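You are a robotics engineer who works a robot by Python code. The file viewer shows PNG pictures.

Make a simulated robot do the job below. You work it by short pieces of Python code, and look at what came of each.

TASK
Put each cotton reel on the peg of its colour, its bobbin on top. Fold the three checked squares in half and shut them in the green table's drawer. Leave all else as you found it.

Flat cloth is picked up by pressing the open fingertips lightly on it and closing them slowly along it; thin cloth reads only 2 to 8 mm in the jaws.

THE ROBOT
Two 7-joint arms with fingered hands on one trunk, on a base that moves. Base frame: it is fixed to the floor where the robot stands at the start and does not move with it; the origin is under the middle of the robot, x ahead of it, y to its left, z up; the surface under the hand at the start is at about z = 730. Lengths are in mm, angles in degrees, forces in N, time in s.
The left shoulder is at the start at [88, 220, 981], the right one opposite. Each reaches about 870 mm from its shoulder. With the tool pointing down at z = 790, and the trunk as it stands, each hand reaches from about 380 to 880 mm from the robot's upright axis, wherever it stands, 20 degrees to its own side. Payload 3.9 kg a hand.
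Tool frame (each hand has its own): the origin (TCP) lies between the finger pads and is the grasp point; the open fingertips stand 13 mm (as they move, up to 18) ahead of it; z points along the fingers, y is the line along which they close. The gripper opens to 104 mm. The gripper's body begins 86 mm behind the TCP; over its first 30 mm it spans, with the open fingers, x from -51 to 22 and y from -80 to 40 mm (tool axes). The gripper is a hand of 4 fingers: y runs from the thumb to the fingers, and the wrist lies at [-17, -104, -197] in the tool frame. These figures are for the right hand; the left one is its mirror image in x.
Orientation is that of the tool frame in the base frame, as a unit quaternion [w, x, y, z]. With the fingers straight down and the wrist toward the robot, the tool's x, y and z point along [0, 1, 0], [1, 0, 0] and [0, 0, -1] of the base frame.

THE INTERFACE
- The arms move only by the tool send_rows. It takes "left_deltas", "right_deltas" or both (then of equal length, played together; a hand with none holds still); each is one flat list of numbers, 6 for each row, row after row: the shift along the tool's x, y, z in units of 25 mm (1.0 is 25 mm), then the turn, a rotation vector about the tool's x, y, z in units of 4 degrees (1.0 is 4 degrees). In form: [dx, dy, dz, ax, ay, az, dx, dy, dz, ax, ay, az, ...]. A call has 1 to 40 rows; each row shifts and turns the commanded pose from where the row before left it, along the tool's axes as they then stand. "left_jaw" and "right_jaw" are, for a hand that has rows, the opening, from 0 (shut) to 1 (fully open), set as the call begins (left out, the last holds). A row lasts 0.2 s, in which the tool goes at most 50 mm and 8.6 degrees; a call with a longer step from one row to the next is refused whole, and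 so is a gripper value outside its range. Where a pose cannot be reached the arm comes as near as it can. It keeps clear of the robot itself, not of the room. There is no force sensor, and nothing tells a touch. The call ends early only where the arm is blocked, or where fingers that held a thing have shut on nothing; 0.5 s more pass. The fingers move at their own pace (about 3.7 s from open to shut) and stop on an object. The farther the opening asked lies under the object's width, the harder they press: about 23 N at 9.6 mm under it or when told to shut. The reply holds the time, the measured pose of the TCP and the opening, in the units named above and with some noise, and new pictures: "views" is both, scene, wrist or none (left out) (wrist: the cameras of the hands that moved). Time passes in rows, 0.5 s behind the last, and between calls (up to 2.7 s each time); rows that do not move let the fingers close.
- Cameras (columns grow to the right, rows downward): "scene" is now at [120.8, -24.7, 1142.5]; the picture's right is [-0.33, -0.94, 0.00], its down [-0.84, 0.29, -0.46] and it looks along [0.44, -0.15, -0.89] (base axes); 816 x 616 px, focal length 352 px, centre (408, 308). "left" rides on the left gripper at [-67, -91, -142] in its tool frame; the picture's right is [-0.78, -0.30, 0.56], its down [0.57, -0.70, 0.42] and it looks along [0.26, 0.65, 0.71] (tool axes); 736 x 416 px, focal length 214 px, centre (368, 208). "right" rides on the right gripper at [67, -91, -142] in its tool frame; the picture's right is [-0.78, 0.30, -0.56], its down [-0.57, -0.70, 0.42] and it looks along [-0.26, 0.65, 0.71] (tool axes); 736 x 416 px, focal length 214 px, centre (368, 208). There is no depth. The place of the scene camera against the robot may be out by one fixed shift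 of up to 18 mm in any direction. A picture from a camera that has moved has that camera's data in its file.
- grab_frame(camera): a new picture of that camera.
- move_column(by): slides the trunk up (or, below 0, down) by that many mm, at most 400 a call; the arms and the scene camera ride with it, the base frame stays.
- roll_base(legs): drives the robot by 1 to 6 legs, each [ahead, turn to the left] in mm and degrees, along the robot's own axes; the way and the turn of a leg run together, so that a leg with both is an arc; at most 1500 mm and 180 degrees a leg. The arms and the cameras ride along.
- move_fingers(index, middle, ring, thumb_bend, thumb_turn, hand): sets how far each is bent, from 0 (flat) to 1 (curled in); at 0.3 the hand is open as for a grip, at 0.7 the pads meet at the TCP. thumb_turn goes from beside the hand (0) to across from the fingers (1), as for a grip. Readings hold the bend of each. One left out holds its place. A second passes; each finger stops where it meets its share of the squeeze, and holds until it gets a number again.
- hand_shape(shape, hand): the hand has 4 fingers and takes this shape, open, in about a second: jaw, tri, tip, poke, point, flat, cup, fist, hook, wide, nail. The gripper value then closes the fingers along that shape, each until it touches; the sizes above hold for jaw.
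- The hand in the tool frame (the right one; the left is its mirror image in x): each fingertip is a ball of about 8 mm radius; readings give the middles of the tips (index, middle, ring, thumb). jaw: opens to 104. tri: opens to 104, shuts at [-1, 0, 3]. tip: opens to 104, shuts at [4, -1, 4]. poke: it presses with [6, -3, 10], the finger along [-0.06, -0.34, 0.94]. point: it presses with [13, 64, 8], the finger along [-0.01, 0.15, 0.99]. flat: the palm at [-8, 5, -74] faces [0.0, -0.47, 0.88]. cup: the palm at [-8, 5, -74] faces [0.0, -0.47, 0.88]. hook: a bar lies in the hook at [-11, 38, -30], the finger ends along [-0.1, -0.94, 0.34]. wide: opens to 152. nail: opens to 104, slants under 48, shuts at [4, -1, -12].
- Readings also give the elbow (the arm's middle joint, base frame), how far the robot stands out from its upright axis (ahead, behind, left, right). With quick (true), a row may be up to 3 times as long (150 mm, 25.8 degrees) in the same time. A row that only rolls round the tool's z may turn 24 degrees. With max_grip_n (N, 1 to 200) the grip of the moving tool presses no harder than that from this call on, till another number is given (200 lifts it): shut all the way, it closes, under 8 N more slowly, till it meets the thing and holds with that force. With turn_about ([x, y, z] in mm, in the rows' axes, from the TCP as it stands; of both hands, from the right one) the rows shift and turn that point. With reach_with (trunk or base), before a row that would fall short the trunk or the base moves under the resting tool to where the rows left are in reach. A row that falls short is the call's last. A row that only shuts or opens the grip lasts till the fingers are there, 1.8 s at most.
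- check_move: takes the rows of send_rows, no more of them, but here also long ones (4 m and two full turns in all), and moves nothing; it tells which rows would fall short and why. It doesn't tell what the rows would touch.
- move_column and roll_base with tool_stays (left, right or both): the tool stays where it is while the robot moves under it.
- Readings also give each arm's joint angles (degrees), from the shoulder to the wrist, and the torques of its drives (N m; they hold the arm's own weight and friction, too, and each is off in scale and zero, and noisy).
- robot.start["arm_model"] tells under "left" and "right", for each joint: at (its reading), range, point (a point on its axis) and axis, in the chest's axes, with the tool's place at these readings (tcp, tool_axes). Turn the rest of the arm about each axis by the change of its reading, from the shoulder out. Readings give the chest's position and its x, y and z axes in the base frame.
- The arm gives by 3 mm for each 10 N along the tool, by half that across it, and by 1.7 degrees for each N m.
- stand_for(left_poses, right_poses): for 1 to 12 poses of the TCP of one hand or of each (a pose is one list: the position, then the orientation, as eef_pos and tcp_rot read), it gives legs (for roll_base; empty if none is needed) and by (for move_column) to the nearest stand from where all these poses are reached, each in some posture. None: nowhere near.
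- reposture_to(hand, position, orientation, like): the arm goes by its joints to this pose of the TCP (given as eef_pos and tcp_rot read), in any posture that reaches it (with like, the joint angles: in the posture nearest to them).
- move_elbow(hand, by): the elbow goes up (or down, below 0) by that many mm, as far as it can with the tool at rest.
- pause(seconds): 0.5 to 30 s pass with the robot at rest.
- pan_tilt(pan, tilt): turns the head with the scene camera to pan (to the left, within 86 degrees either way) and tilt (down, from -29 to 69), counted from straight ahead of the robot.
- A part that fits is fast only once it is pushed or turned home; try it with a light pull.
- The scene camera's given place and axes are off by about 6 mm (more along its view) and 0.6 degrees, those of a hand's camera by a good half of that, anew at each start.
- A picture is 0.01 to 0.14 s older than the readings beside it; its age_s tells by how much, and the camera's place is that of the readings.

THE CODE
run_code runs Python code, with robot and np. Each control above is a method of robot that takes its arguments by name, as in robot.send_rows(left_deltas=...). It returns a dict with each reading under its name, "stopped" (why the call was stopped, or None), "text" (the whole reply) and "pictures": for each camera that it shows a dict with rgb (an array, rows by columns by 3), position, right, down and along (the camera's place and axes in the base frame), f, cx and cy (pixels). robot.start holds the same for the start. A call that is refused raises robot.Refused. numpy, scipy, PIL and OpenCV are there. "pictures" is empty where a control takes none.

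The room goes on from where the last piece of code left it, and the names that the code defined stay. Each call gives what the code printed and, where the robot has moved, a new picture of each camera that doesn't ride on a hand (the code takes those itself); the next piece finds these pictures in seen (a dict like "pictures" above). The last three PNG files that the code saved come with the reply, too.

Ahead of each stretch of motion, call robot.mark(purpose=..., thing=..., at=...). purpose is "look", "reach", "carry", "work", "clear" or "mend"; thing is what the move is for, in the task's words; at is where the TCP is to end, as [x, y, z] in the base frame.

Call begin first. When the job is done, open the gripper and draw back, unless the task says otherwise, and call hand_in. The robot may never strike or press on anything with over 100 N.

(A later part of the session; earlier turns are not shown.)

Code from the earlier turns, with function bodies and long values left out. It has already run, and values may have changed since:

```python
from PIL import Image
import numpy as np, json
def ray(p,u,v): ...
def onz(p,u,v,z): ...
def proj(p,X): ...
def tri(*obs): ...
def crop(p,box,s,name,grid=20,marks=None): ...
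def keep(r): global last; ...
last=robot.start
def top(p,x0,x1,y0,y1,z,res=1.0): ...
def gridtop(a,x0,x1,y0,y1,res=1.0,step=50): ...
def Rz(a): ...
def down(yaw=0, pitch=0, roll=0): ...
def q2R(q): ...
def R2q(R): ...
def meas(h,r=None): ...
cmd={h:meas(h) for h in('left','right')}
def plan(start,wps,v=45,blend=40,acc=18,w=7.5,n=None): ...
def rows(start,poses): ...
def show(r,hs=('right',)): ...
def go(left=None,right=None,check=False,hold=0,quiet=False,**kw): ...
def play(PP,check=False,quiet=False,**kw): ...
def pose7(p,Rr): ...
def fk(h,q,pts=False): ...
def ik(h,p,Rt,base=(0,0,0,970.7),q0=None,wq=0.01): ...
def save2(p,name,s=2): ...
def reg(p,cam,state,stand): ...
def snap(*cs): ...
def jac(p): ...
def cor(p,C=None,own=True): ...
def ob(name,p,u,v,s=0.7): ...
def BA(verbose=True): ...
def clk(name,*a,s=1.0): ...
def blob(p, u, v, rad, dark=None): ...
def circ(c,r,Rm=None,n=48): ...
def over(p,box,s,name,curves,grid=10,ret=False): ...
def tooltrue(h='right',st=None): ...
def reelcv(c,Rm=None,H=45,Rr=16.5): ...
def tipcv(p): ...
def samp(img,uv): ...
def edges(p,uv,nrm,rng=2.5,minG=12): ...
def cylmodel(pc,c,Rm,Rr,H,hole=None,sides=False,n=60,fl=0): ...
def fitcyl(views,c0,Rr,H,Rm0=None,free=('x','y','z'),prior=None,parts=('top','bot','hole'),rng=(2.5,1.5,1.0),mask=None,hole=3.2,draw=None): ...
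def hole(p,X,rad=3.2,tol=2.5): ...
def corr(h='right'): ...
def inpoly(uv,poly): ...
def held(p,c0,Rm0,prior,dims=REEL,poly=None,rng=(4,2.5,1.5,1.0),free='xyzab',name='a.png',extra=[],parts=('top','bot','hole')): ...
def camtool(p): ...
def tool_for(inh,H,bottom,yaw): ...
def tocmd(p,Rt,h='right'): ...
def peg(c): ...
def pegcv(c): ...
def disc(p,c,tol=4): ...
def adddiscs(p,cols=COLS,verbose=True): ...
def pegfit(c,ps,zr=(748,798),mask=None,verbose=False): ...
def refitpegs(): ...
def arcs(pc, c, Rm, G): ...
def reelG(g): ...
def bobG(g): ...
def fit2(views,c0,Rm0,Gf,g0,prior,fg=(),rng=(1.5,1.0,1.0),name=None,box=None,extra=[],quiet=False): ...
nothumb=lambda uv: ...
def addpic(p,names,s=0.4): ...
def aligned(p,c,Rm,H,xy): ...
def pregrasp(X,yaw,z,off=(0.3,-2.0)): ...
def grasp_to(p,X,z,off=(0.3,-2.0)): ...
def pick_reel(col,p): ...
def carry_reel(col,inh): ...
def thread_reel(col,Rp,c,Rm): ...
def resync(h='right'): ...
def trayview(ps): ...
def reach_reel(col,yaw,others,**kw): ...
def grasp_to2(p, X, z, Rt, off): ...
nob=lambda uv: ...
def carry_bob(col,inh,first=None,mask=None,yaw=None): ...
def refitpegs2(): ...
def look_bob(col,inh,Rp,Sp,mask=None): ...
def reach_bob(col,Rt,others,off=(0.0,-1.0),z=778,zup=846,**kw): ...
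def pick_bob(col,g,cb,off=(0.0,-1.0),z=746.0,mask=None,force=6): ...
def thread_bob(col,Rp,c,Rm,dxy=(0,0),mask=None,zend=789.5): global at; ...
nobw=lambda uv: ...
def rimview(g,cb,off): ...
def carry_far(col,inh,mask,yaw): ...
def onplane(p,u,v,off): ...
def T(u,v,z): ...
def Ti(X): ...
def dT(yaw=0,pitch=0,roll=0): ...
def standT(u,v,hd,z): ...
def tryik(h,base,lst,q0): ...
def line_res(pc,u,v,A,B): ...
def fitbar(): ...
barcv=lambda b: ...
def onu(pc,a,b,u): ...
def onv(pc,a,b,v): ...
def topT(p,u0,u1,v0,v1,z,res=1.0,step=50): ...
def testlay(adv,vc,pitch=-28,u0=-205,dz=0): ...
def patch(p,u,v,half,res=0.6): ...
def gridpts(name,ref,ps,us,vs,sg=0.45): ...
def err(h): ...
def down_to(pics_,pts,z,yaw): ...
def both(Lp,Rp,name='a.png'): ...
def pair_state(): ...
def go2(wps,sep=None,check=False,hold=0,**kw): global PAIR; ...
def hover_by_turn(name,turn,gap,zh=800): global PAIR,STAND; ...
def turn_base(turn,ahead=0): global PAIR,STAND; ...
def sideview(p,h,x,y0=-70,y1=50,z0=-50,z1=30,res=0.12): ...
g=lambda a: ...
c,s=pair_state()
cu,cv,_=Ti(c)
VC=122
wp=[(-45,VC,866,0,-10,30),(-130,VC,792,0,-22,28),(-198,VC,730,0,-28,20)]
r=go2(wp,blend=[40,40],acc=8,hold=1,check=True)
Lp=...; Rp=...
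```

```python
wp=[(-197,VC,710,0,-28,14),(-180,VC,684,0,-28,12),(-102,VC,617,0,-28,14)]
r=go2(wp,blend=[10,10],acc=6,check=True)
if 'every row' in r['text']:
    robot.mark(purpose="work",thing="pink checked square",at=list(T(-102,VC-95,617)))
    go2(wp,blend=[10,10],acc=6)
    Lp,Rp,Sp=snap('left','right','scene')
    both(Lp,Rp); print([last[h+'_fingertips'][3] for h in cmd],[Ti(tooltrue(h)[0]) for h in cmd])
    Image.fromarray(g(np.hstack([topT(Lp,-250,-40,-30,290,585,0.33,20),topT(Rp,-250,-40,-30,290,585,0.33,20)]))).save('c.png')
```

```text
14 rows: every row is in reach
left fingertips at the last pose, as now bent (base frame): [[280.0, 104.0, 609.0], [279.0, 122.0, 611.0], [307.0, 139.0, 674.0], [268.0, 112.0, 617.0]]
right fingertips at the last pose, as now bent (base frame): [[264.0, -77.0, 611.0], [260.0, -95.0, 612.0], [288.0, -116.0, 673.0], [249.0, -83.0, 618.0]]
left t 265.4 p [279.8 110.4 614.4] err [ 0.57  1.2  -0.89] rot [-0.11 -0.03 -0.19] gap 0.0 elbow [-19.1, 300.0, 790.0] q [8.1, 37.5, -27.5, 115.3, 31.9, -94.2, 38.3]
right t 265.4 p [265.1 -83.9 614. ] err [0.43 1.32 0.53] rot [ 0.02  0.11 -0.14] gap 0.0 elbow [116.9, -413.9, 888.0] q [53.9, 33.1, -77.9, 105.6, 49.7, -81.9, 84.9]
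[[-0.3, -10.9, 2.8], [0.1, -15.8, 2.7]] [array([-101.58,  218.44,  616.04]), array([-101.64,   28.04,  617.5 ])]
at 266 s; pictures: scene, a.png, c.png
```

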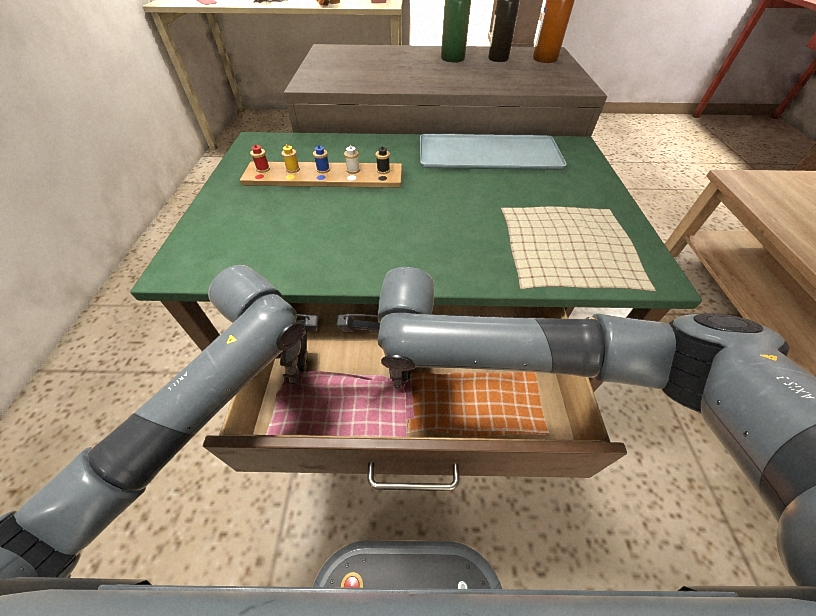

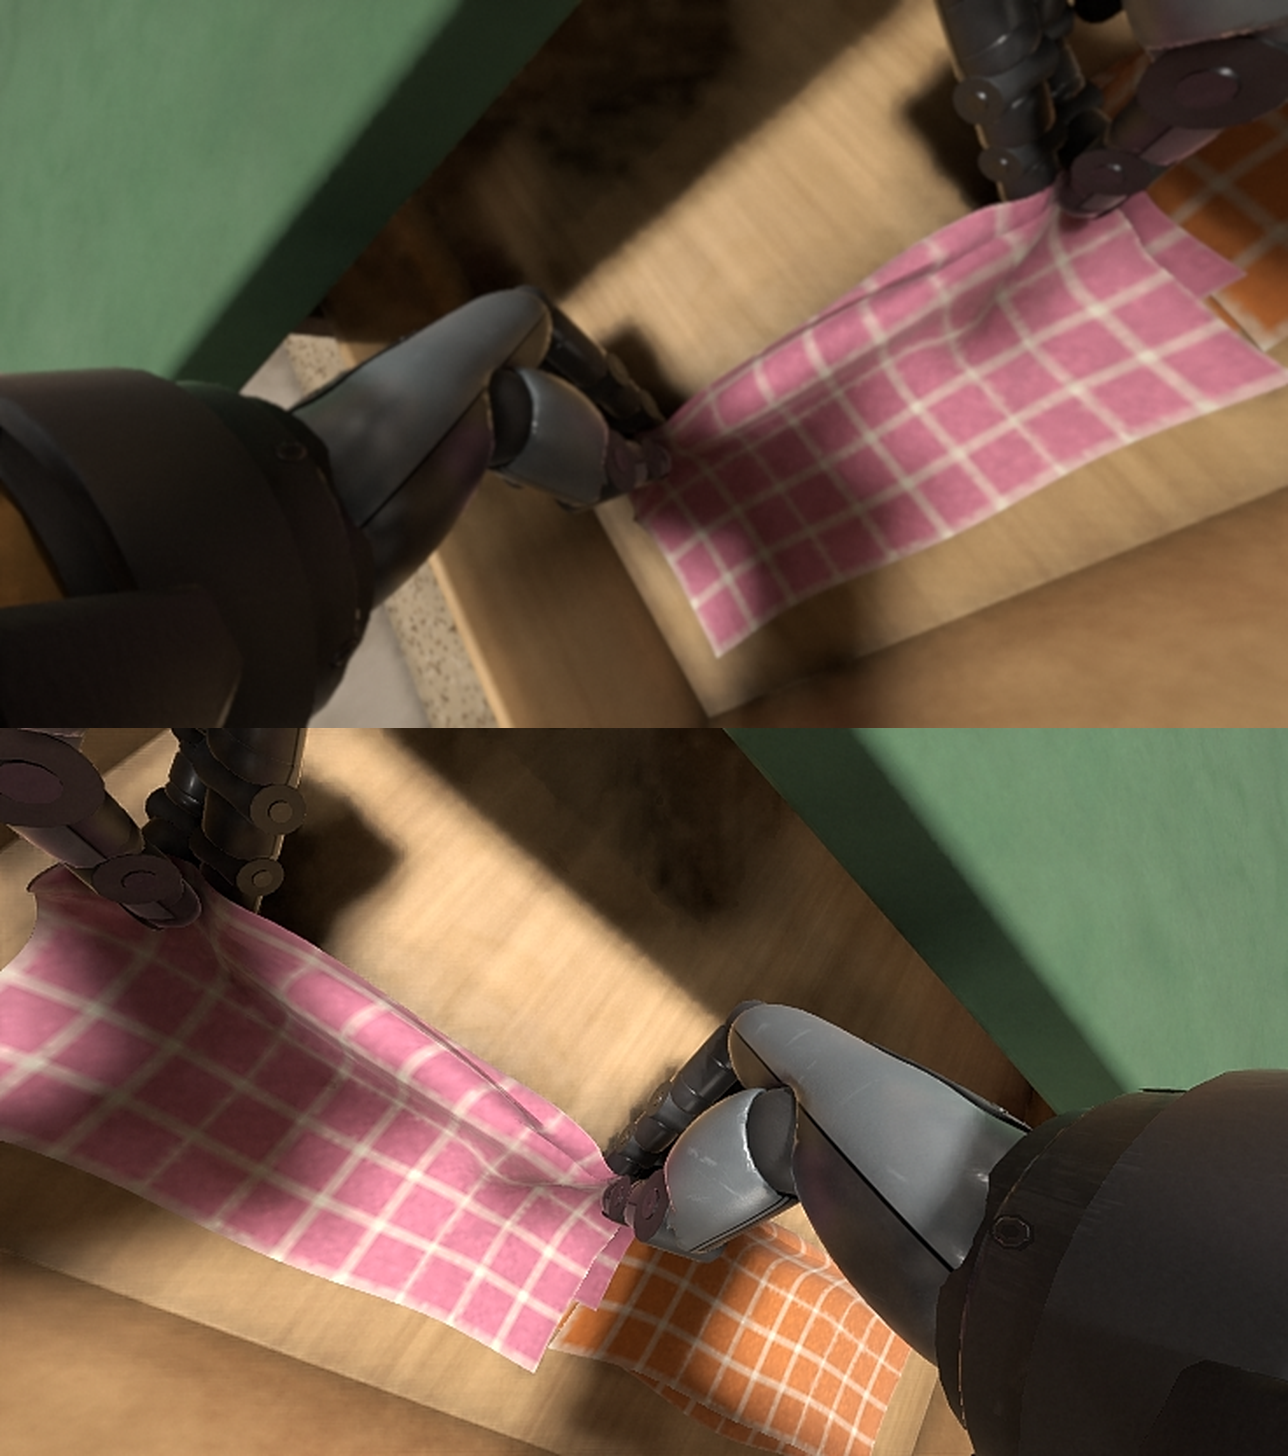

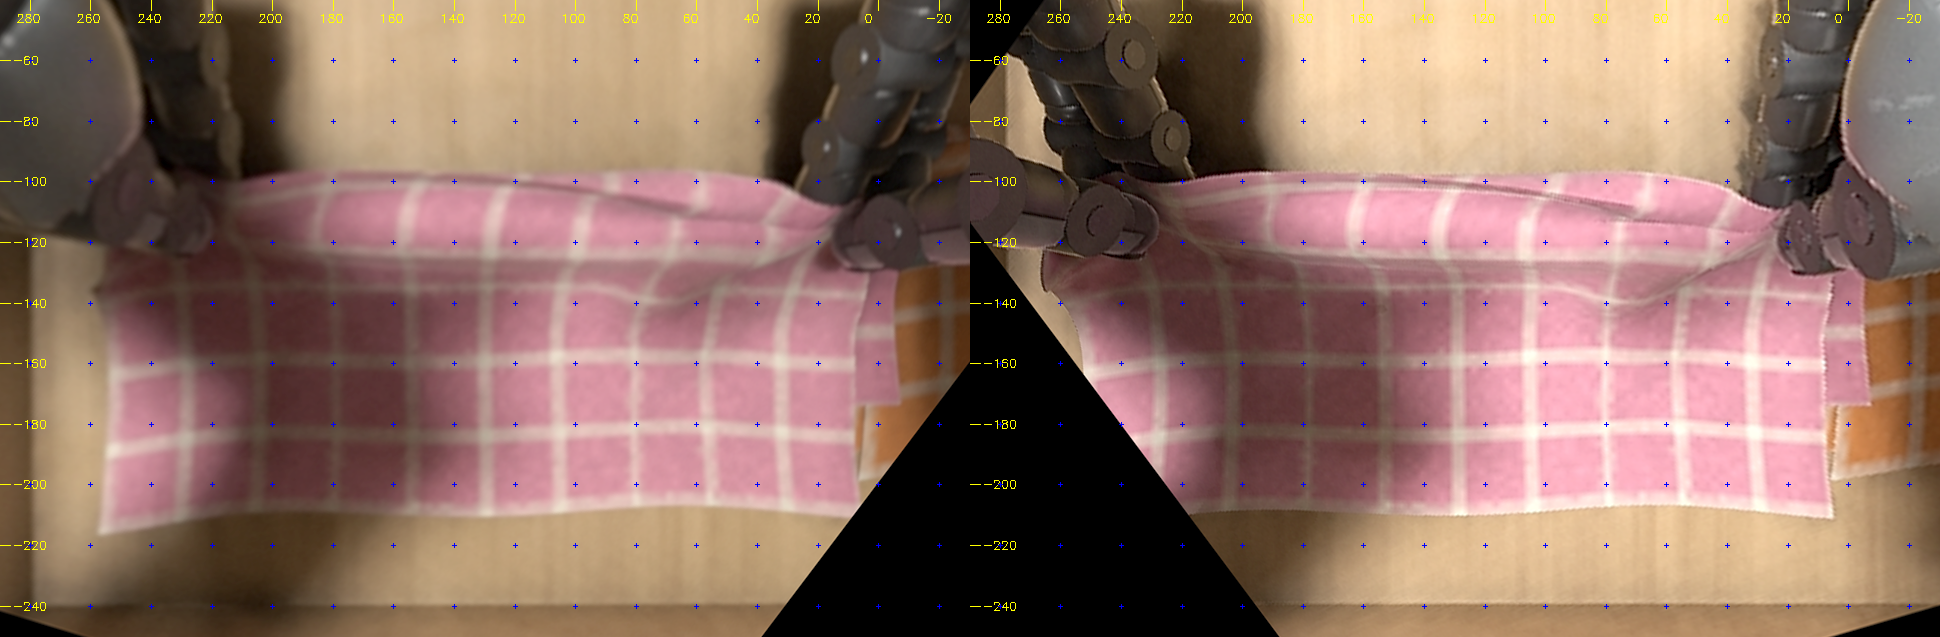

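```python
wp=[(-88,VC,611,0,-22,8),(-74,VC,607,0,-12,8)]
r=go2(wp,blend=6,acc=6,check=True)
if 'every row' in r['text']:
    robot.mark(purpose="work",thing="pink checked square",at=list(T(-74,VC-95,607)))
    go2(wp,blend=6,acc=6)
    Lp,Rp,Sp=snap('left','right','scene')
    both(Lp,Rp); print([last[h+'_fingertips'][3] for h in cmd],[Ti(tooltrue(h)[0]) for h in cmd])
    Image.fromarray(g(np.hstack([topT(Lp,-230,-30,-30,290,585,0.33,20),topT(Rp,-230,-30,-30,290,585,0.33,20)]))).save('c.png')
```

```text
5 rows: every row is in reach
left fingertips at the last pose, as now bent (base frame): [[310.0, 102.0, 600.0], [308.0, 120.0, 601.0], [318.0, 138.0, 668.0], [296.0, 110.0, 604.0]]
right fingertips at the last pose, as now bent (base frame): [[292.0, -79.0, 600.0], [288.0, -97.0, 601.0], [299.0, -116.0, 667.0], [276.0, -85.0, 604.0]]
left t 270.0 p [307.  108.2 605.6] err [-0.15  1.08  0.36] rot [ 0.14 -0.02 -0.26] gap 0.0 elbow [-50.0, 307.0, 787.1] q [2.0, 38.3, -29.3, 117.6, 18.0, -78.1, 40.0]
right t 270.0 p [292.4 -86.3 604. ] err [-0.14  0.99  0.53] rot [-0.01  0.28 -0.1 ] gap 0.0 elbow [112.2, -419.0, 884.0] q [53.0, 33.9, -84.4, 107.0, 30.1, -77.9, 92.7]
[[-0.3, -10.9, 2.8], [-0.2, -15.0, 3.6]] [array([-74.23, 218.16, 607.55]), array([-74.05,  27.65, 607.54])]
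at 270 s; pictures: scene, a.png, c.png
```

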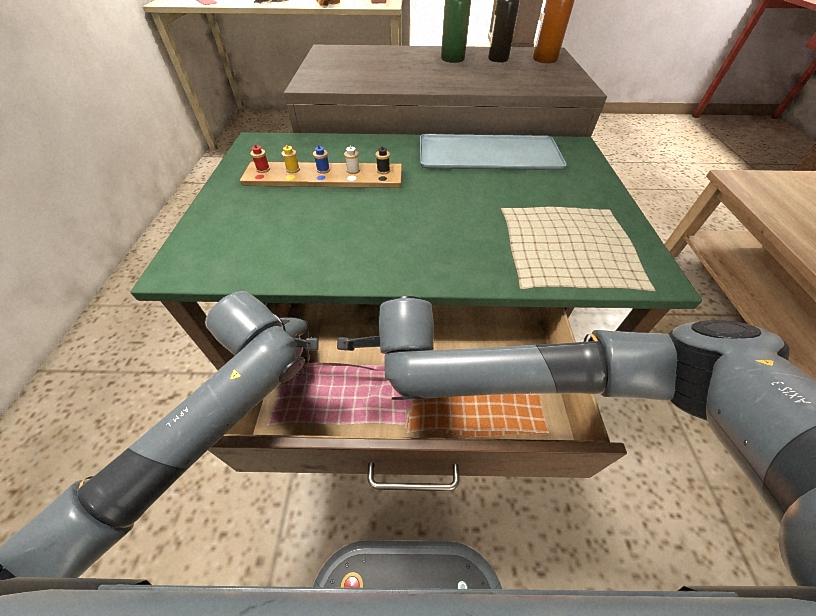

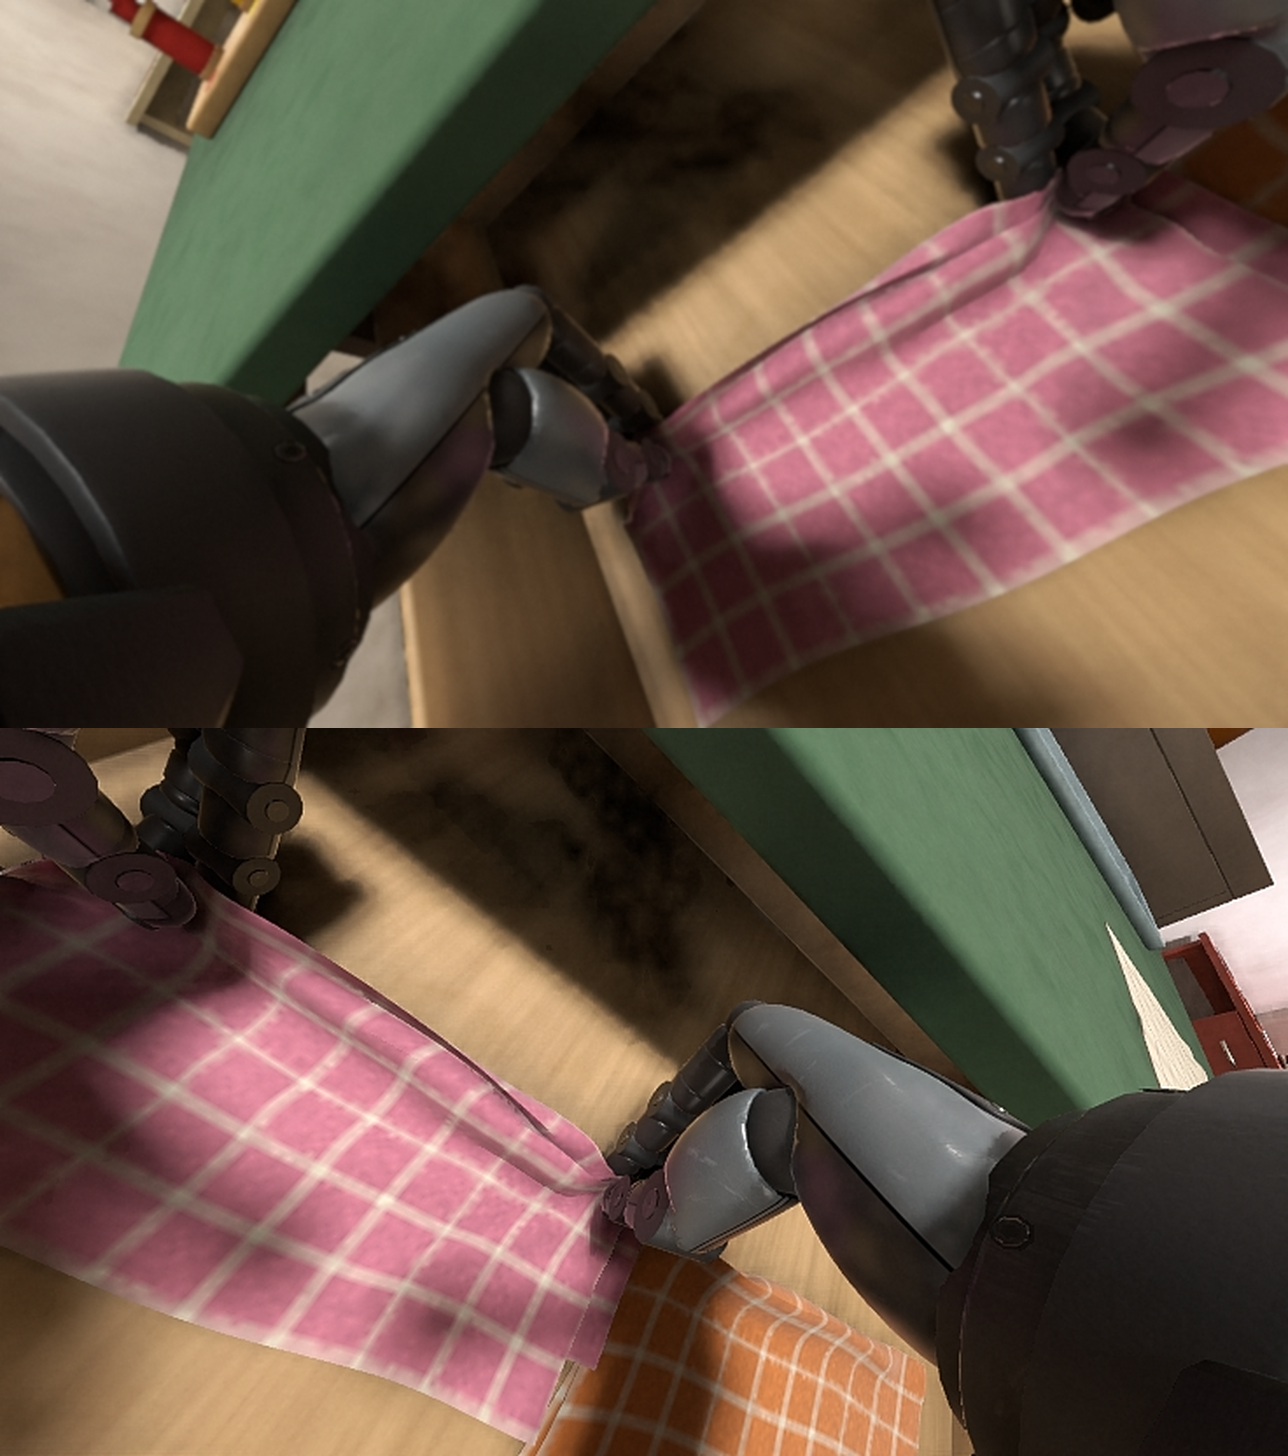

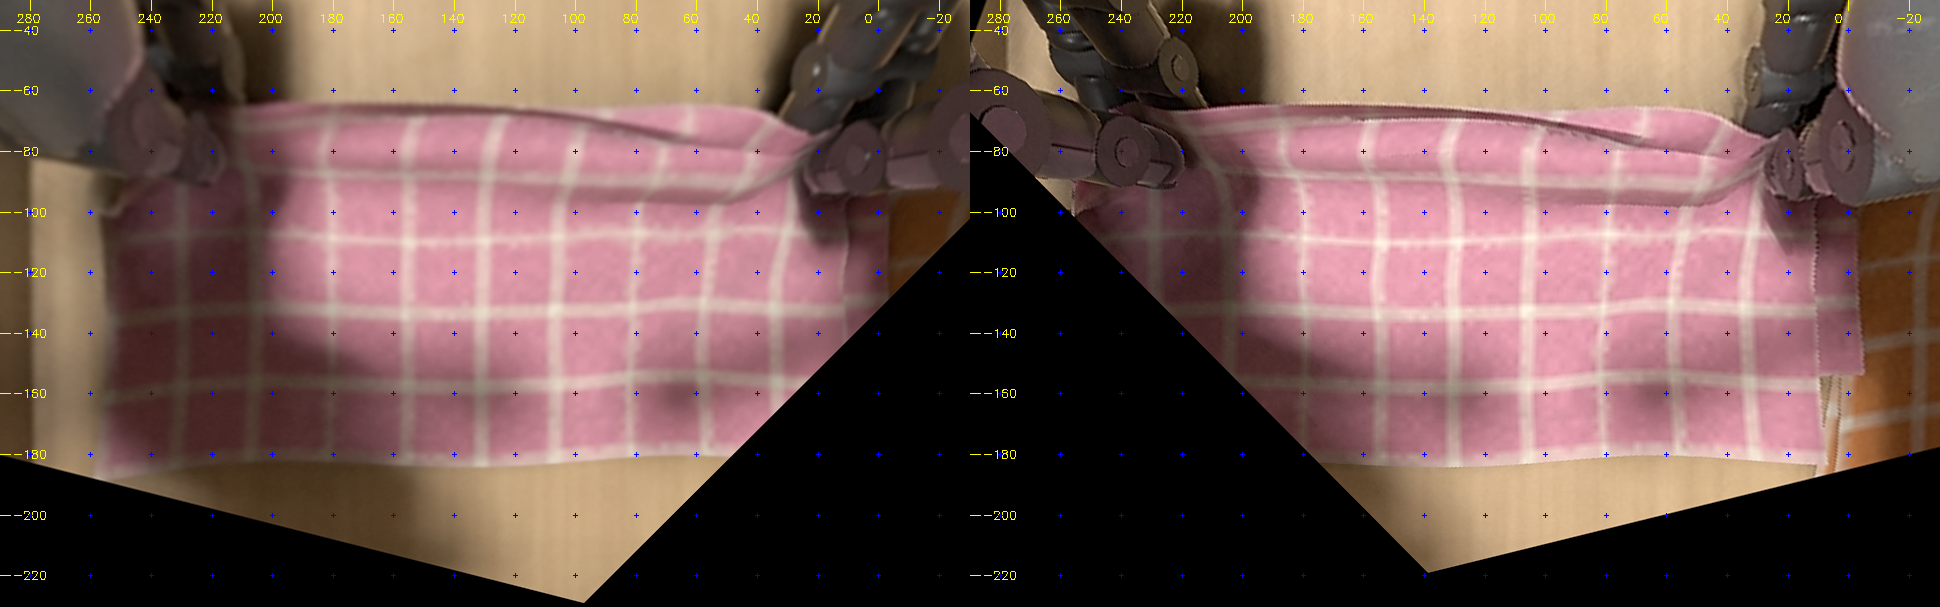

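```python
wp=[(-71,VC,607.5,0,8,5)]
r=go2(wp,acc=6,w=5,check=True)
r2=go2([(-71,VC,600,0,8,5),(-42,VC-6,600,0,8,5)],blend=0,check=True)
if 'every row' in r['text'] and 'every row' in r2['text']:
    robot.mark(purpose="work",thing="pink checked square",at=list(T(-71,VC-95,607)))
    go2(wp,acc=6,w=5,left_jaw=0.24,right_jaw=0.24)
    Lp,Rp,Sp=snap('left','right','scene')
    both(Lp,Rp); print([last[h+'_fingertips'] for h in cmd],[Ti(tooltrue(h)[0]) for h in cmd])
    Image.fromarray(g(np.hstack([topT(Lp,-210,-10,-30,290,585,0.33,20),topT(Rp,-210,-10,-30,290,585,0.33,20)]))).save('c.png')
    Image.fromarray(np.hstack([sideview(Rp,'left',-8,z0=-30,z1=70),sideview(Lp,'right',8,z0=-30,z1=70)])).save('b.png')
```

```text
5 rows: every row is in reach
left fingertips at the last pose, as now bent (base frame): [[313.0, 101.0, 602.0], [313.0, 120.0, 601.0], [299.0, 139.0, 668.0], [300.0, 110.0, 601.0]]
right fingertips at the last pose, as now bent (base frame): [[297.0, -79.0, 601.0], [292.0, -97.0, 601.0], [280.0, -115.0, 667.0], [280.0, -85.0, 599.0]]
9 rows: every row is in reach
left fingertips at the last pose, as now bent (base frame): [[341.0, 93.0, 594.0], [341.0, 111.0, 594.0], [327.0, 131.0, 661.0], [328.0, 101.0, 593.0]]
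right fingertips at the last pose, as now bent (base frame): [[325.0, -88.0, 593.0], [320.0, -106.0, 593.0], [308.0, -123.0, 659.0], [308.0, -94.0, 591.0]]
left t 274.8 p [310.5 108.3 605.4] err [ 0.36  1.4  -0.33] rot [-0.06  0.17 -0.26] gap 25.4 elbow [-119.0, 306.8, 782.9] q [-11.2, 37.2, -29.7, 120.3, -5.1, -55.5, 46.0]
right t 274.8 p [295.7 -86.9 604.4] err [0.18 0.6  0.43] rot [-0.03 -0.26  0.08] gap 23.5 elbow [98.0, -424.0, 868.1] q [49.8, 34.1, -93.3, 108.9, 1.8, -80.2, 105.5]
[[[-9.7, 19.9, 3.6], [12.3, 19.4, 4.1], [30.3, -6.4, -54.0], [-0.7, -21.5, 2.9]], [[9.0, 20.4, 3.6], [-10.6, 19.8, 4.1], [-29.9, -8.0, -54.2], [0.3, -22.2, 3.4]]] [array([-70.6 , 218.73, 607.77]), array([-70.35,  26.93, 607.95])]
at 275 s; pictures: scene, a.png, c.png, b.png
```

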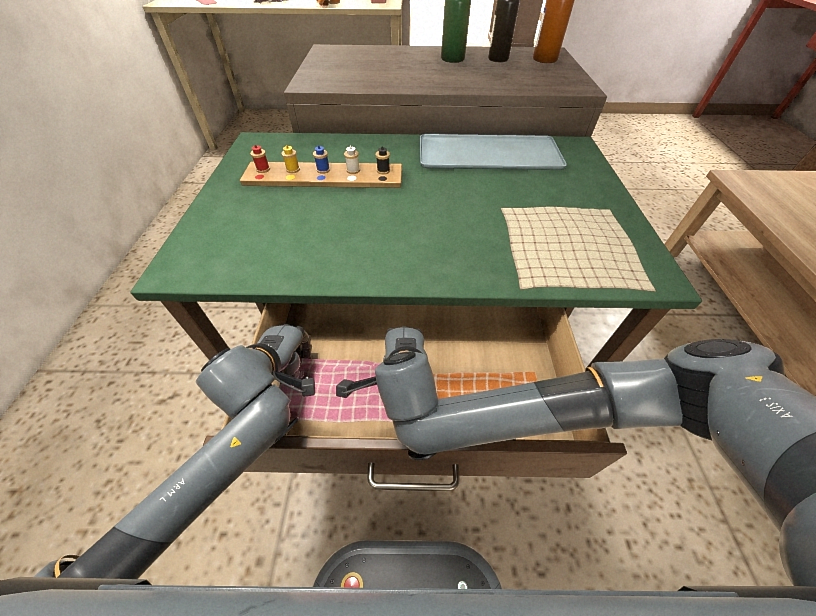

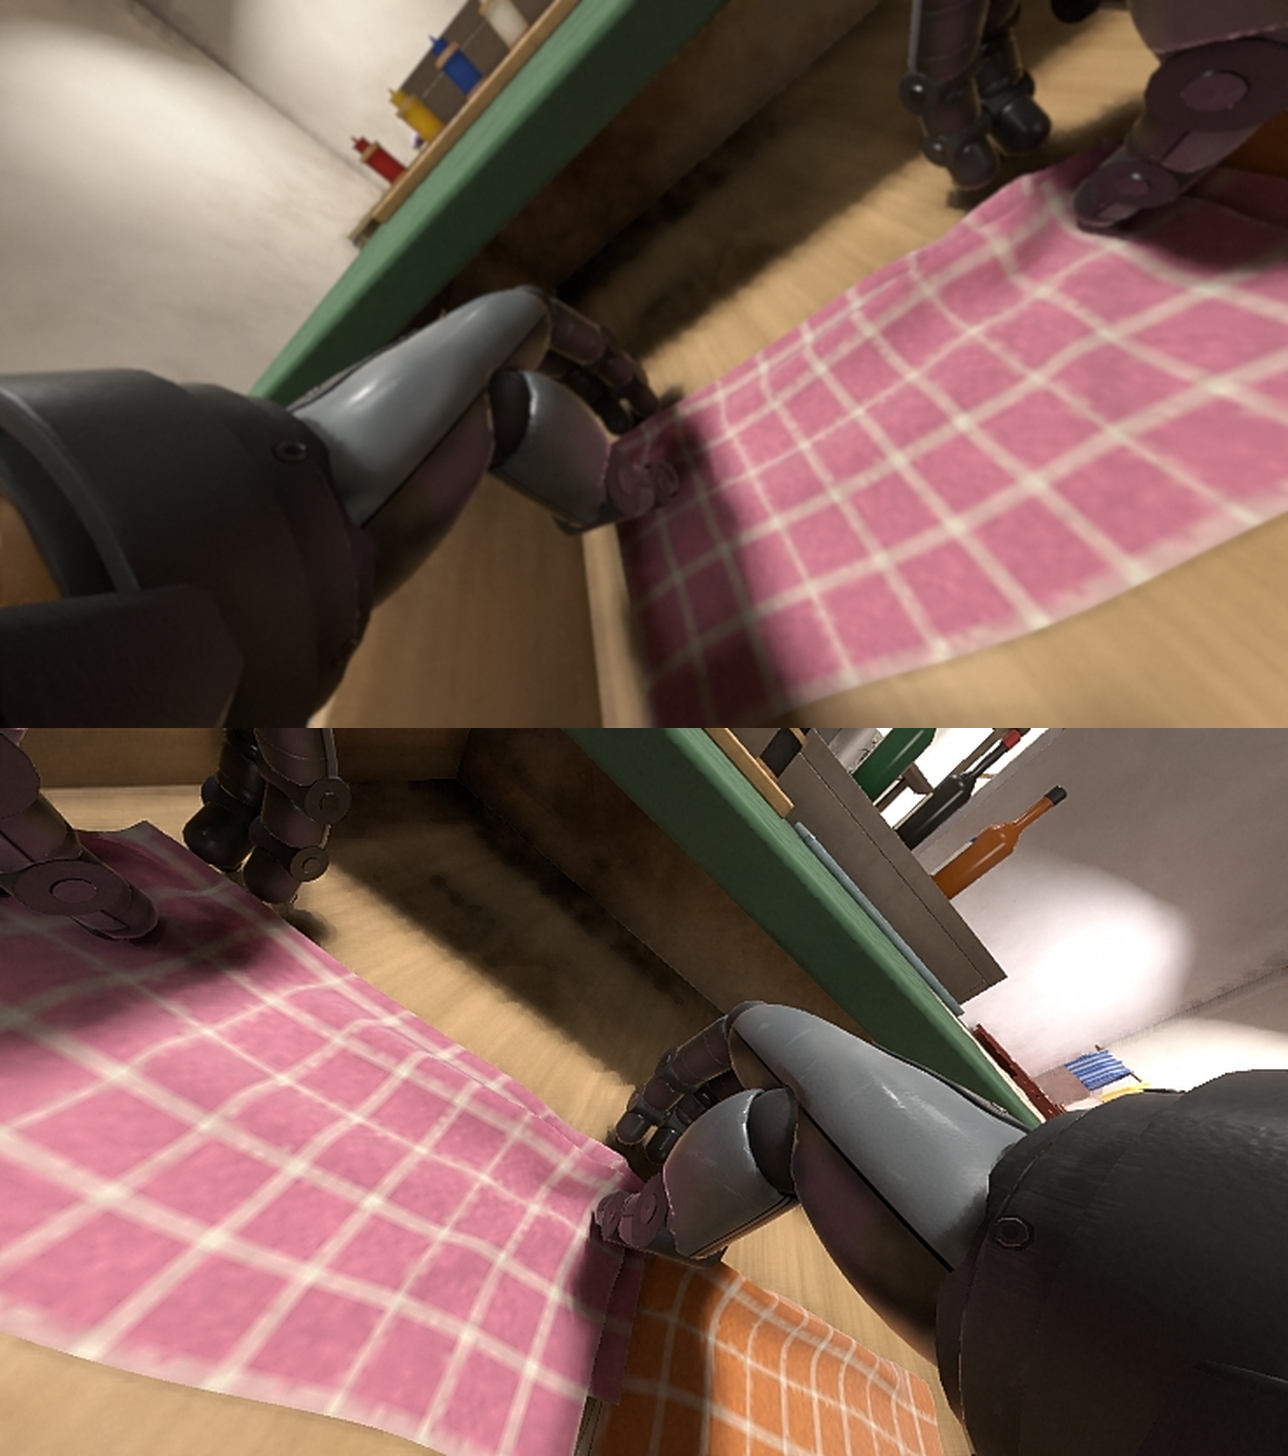

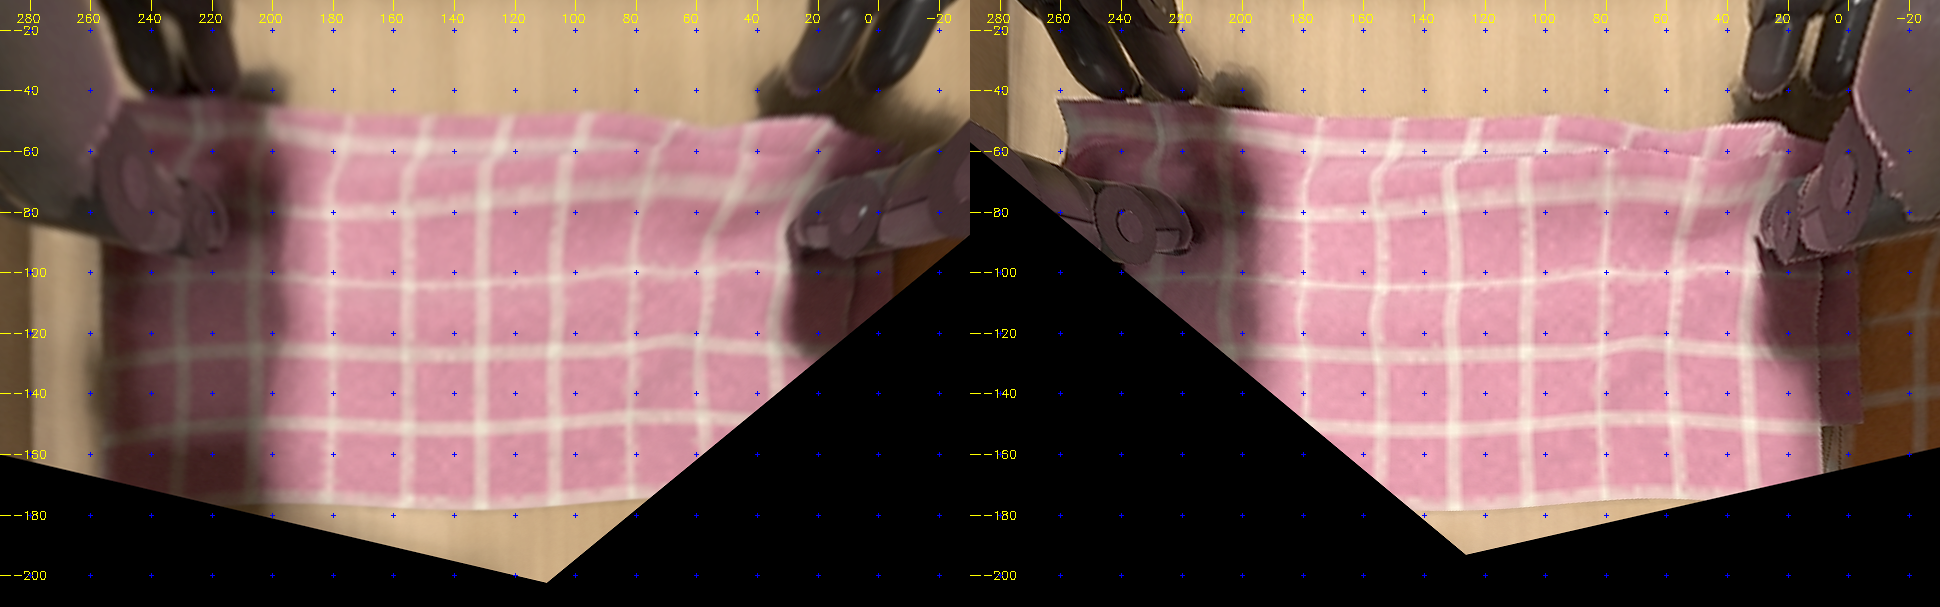

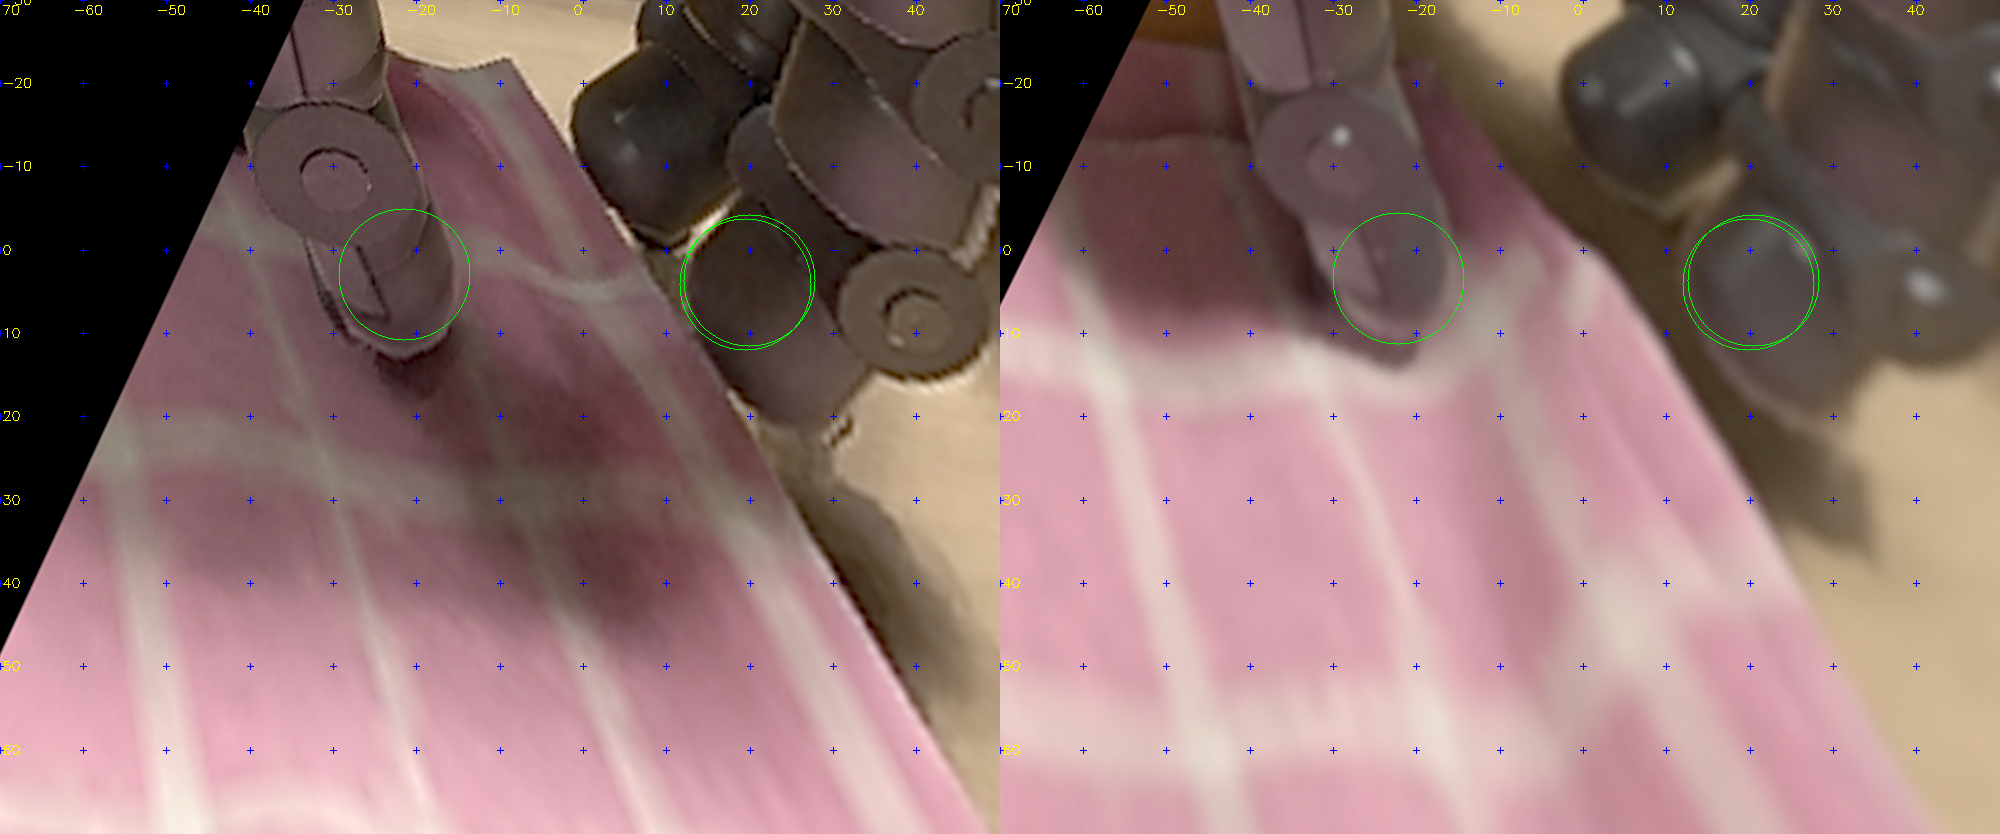

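```python
go2([(-71,VC,602.0,0,8,3)],acc=6,quiet=True)
for h in cmd: print(h,Ti(tooltrue(h)[0]),err(h),last[h+'_finger_gap'],last[h+'_fingertips'][3])
Lp,Rp=snap('left','right')
Image.fromarray(np.hstack([sideview(Rp,'left',-8,z0=-30,z1=70),sideview(Lp,'right',8,z0=-30,z1=70)])).save('b.png')
```

```text
left [-70.96 218.48 604.08] [-0.13  1.2   1.5 ] 25.7 [0.7, -21.0, 1.8]
right [-70.62  26.82 603.54] [-0.14  0.48  1.53] 25.4 [0.0, -21.5, 3.3]
at 276 s; pictures: scene, b.png
```

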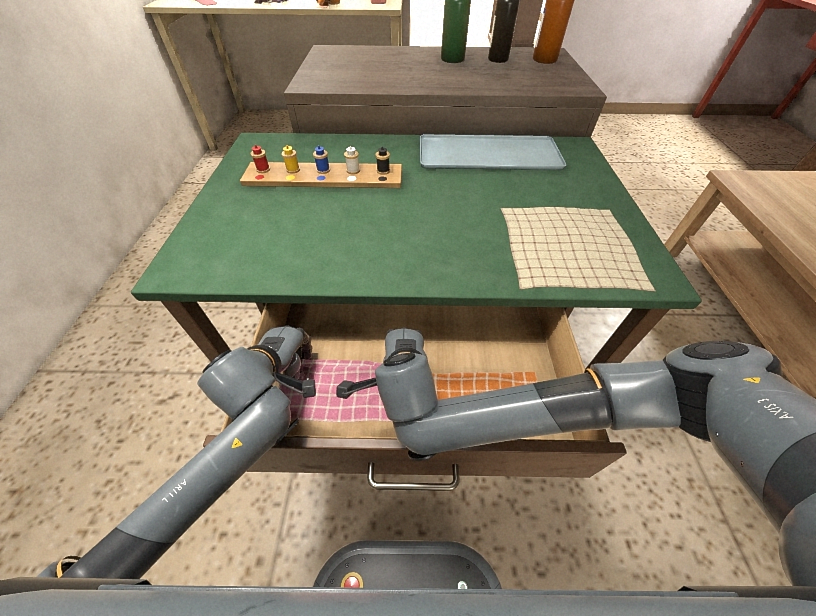

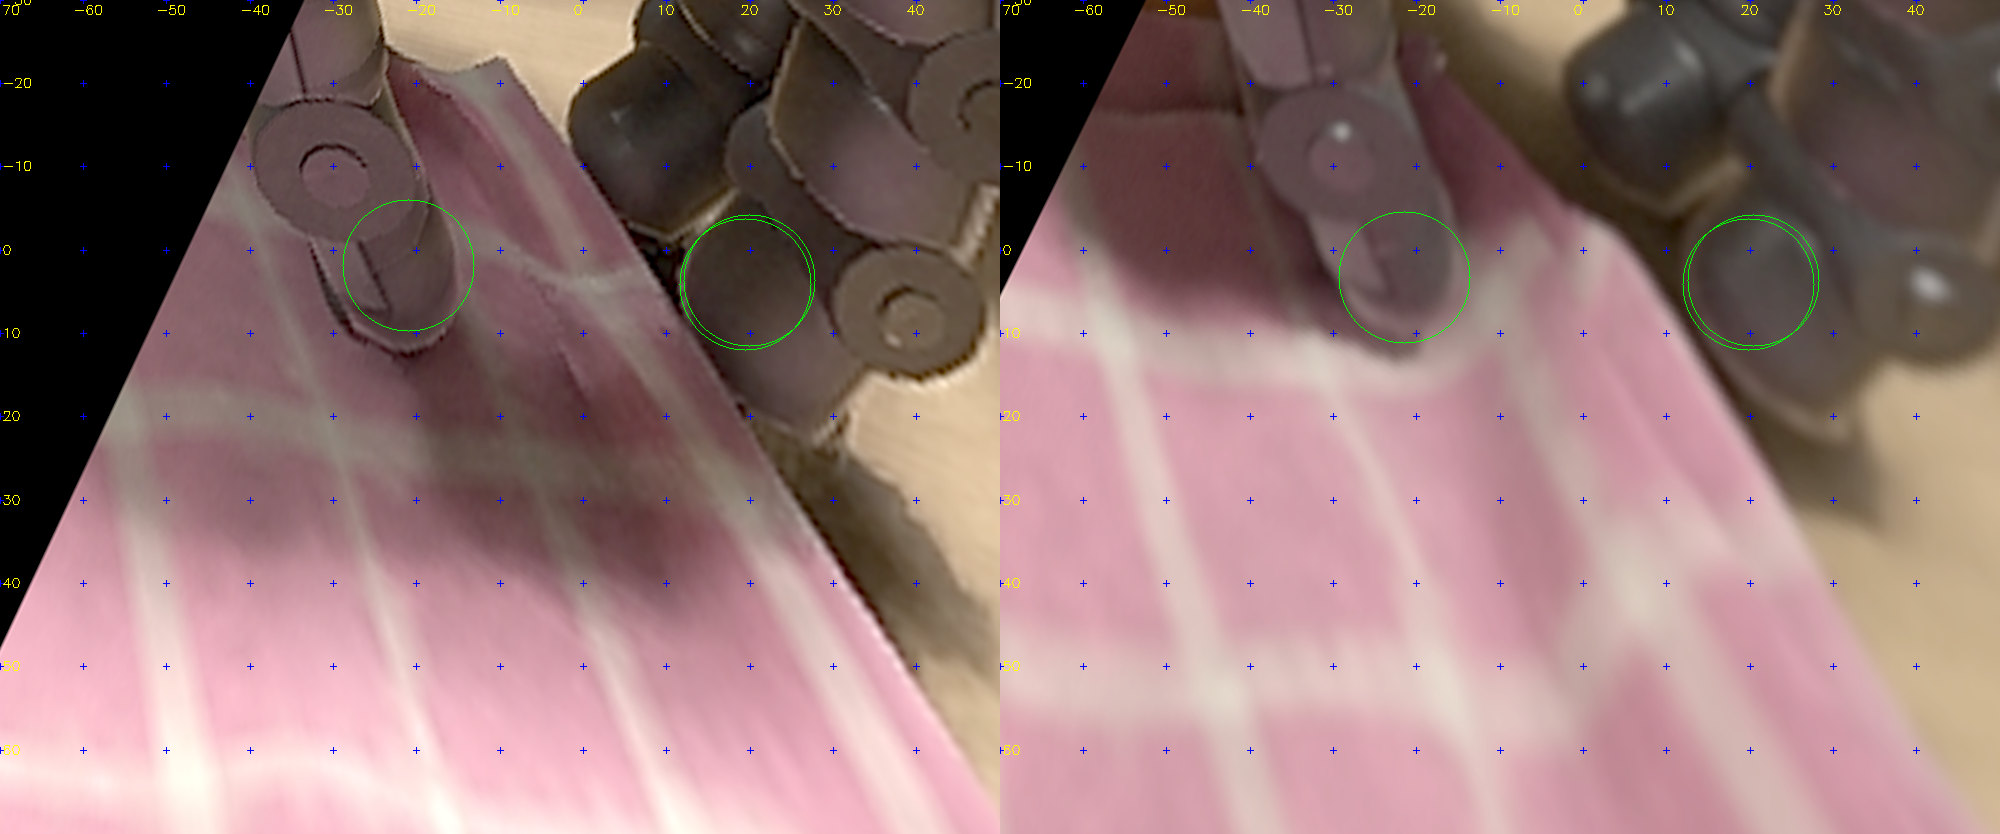

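```python
S0=snap('scene')
robot.mark(purpose="work",thing="pink checked square",at=list(T(-46,VC-100,603)))
go2([(-69,VC-0.5,602.7,0,8,3),(-46,VC-5,602.7,0,8,4)],blend=0,acc=6,quiet=True)
for h in cmd: print(h,Ti(tooltrue(h)[0]),err(h),last[h+'_finger_gap'],last[h+'_fingertips'][3])
Lp,Rp,Sp=snap('left','right','scene')
both(Lp,Rp)
Image.fromarray(g(np.hstack([topT(Lp,-190,10,-30,290,585,0.33,20),topT(Rp,-190,10,-30,290,585,0.33,20)]))).save('c.png')
Image.fromarray(np.vstack([topT(p,-300,-200,-320,320,701.5,0.5,20) for p in (S0,Sp)]+[topT(p,-240,0,-320,320,585,0.5,20) for p in (Sp,)])).save('b.png')
```

```text
left [-46.21 213.91 604.3 ] [-0.3   1.73  1.1 ] 25.4 [0.2, -20.4, 3.6]
right [-46.12  22.37 603.66] [-0.45  0.86  0.94] 23.7 [-0.2, -20.0, 3.1]
at 278 s; pictures: scene, a.png, c.png, b.png
```

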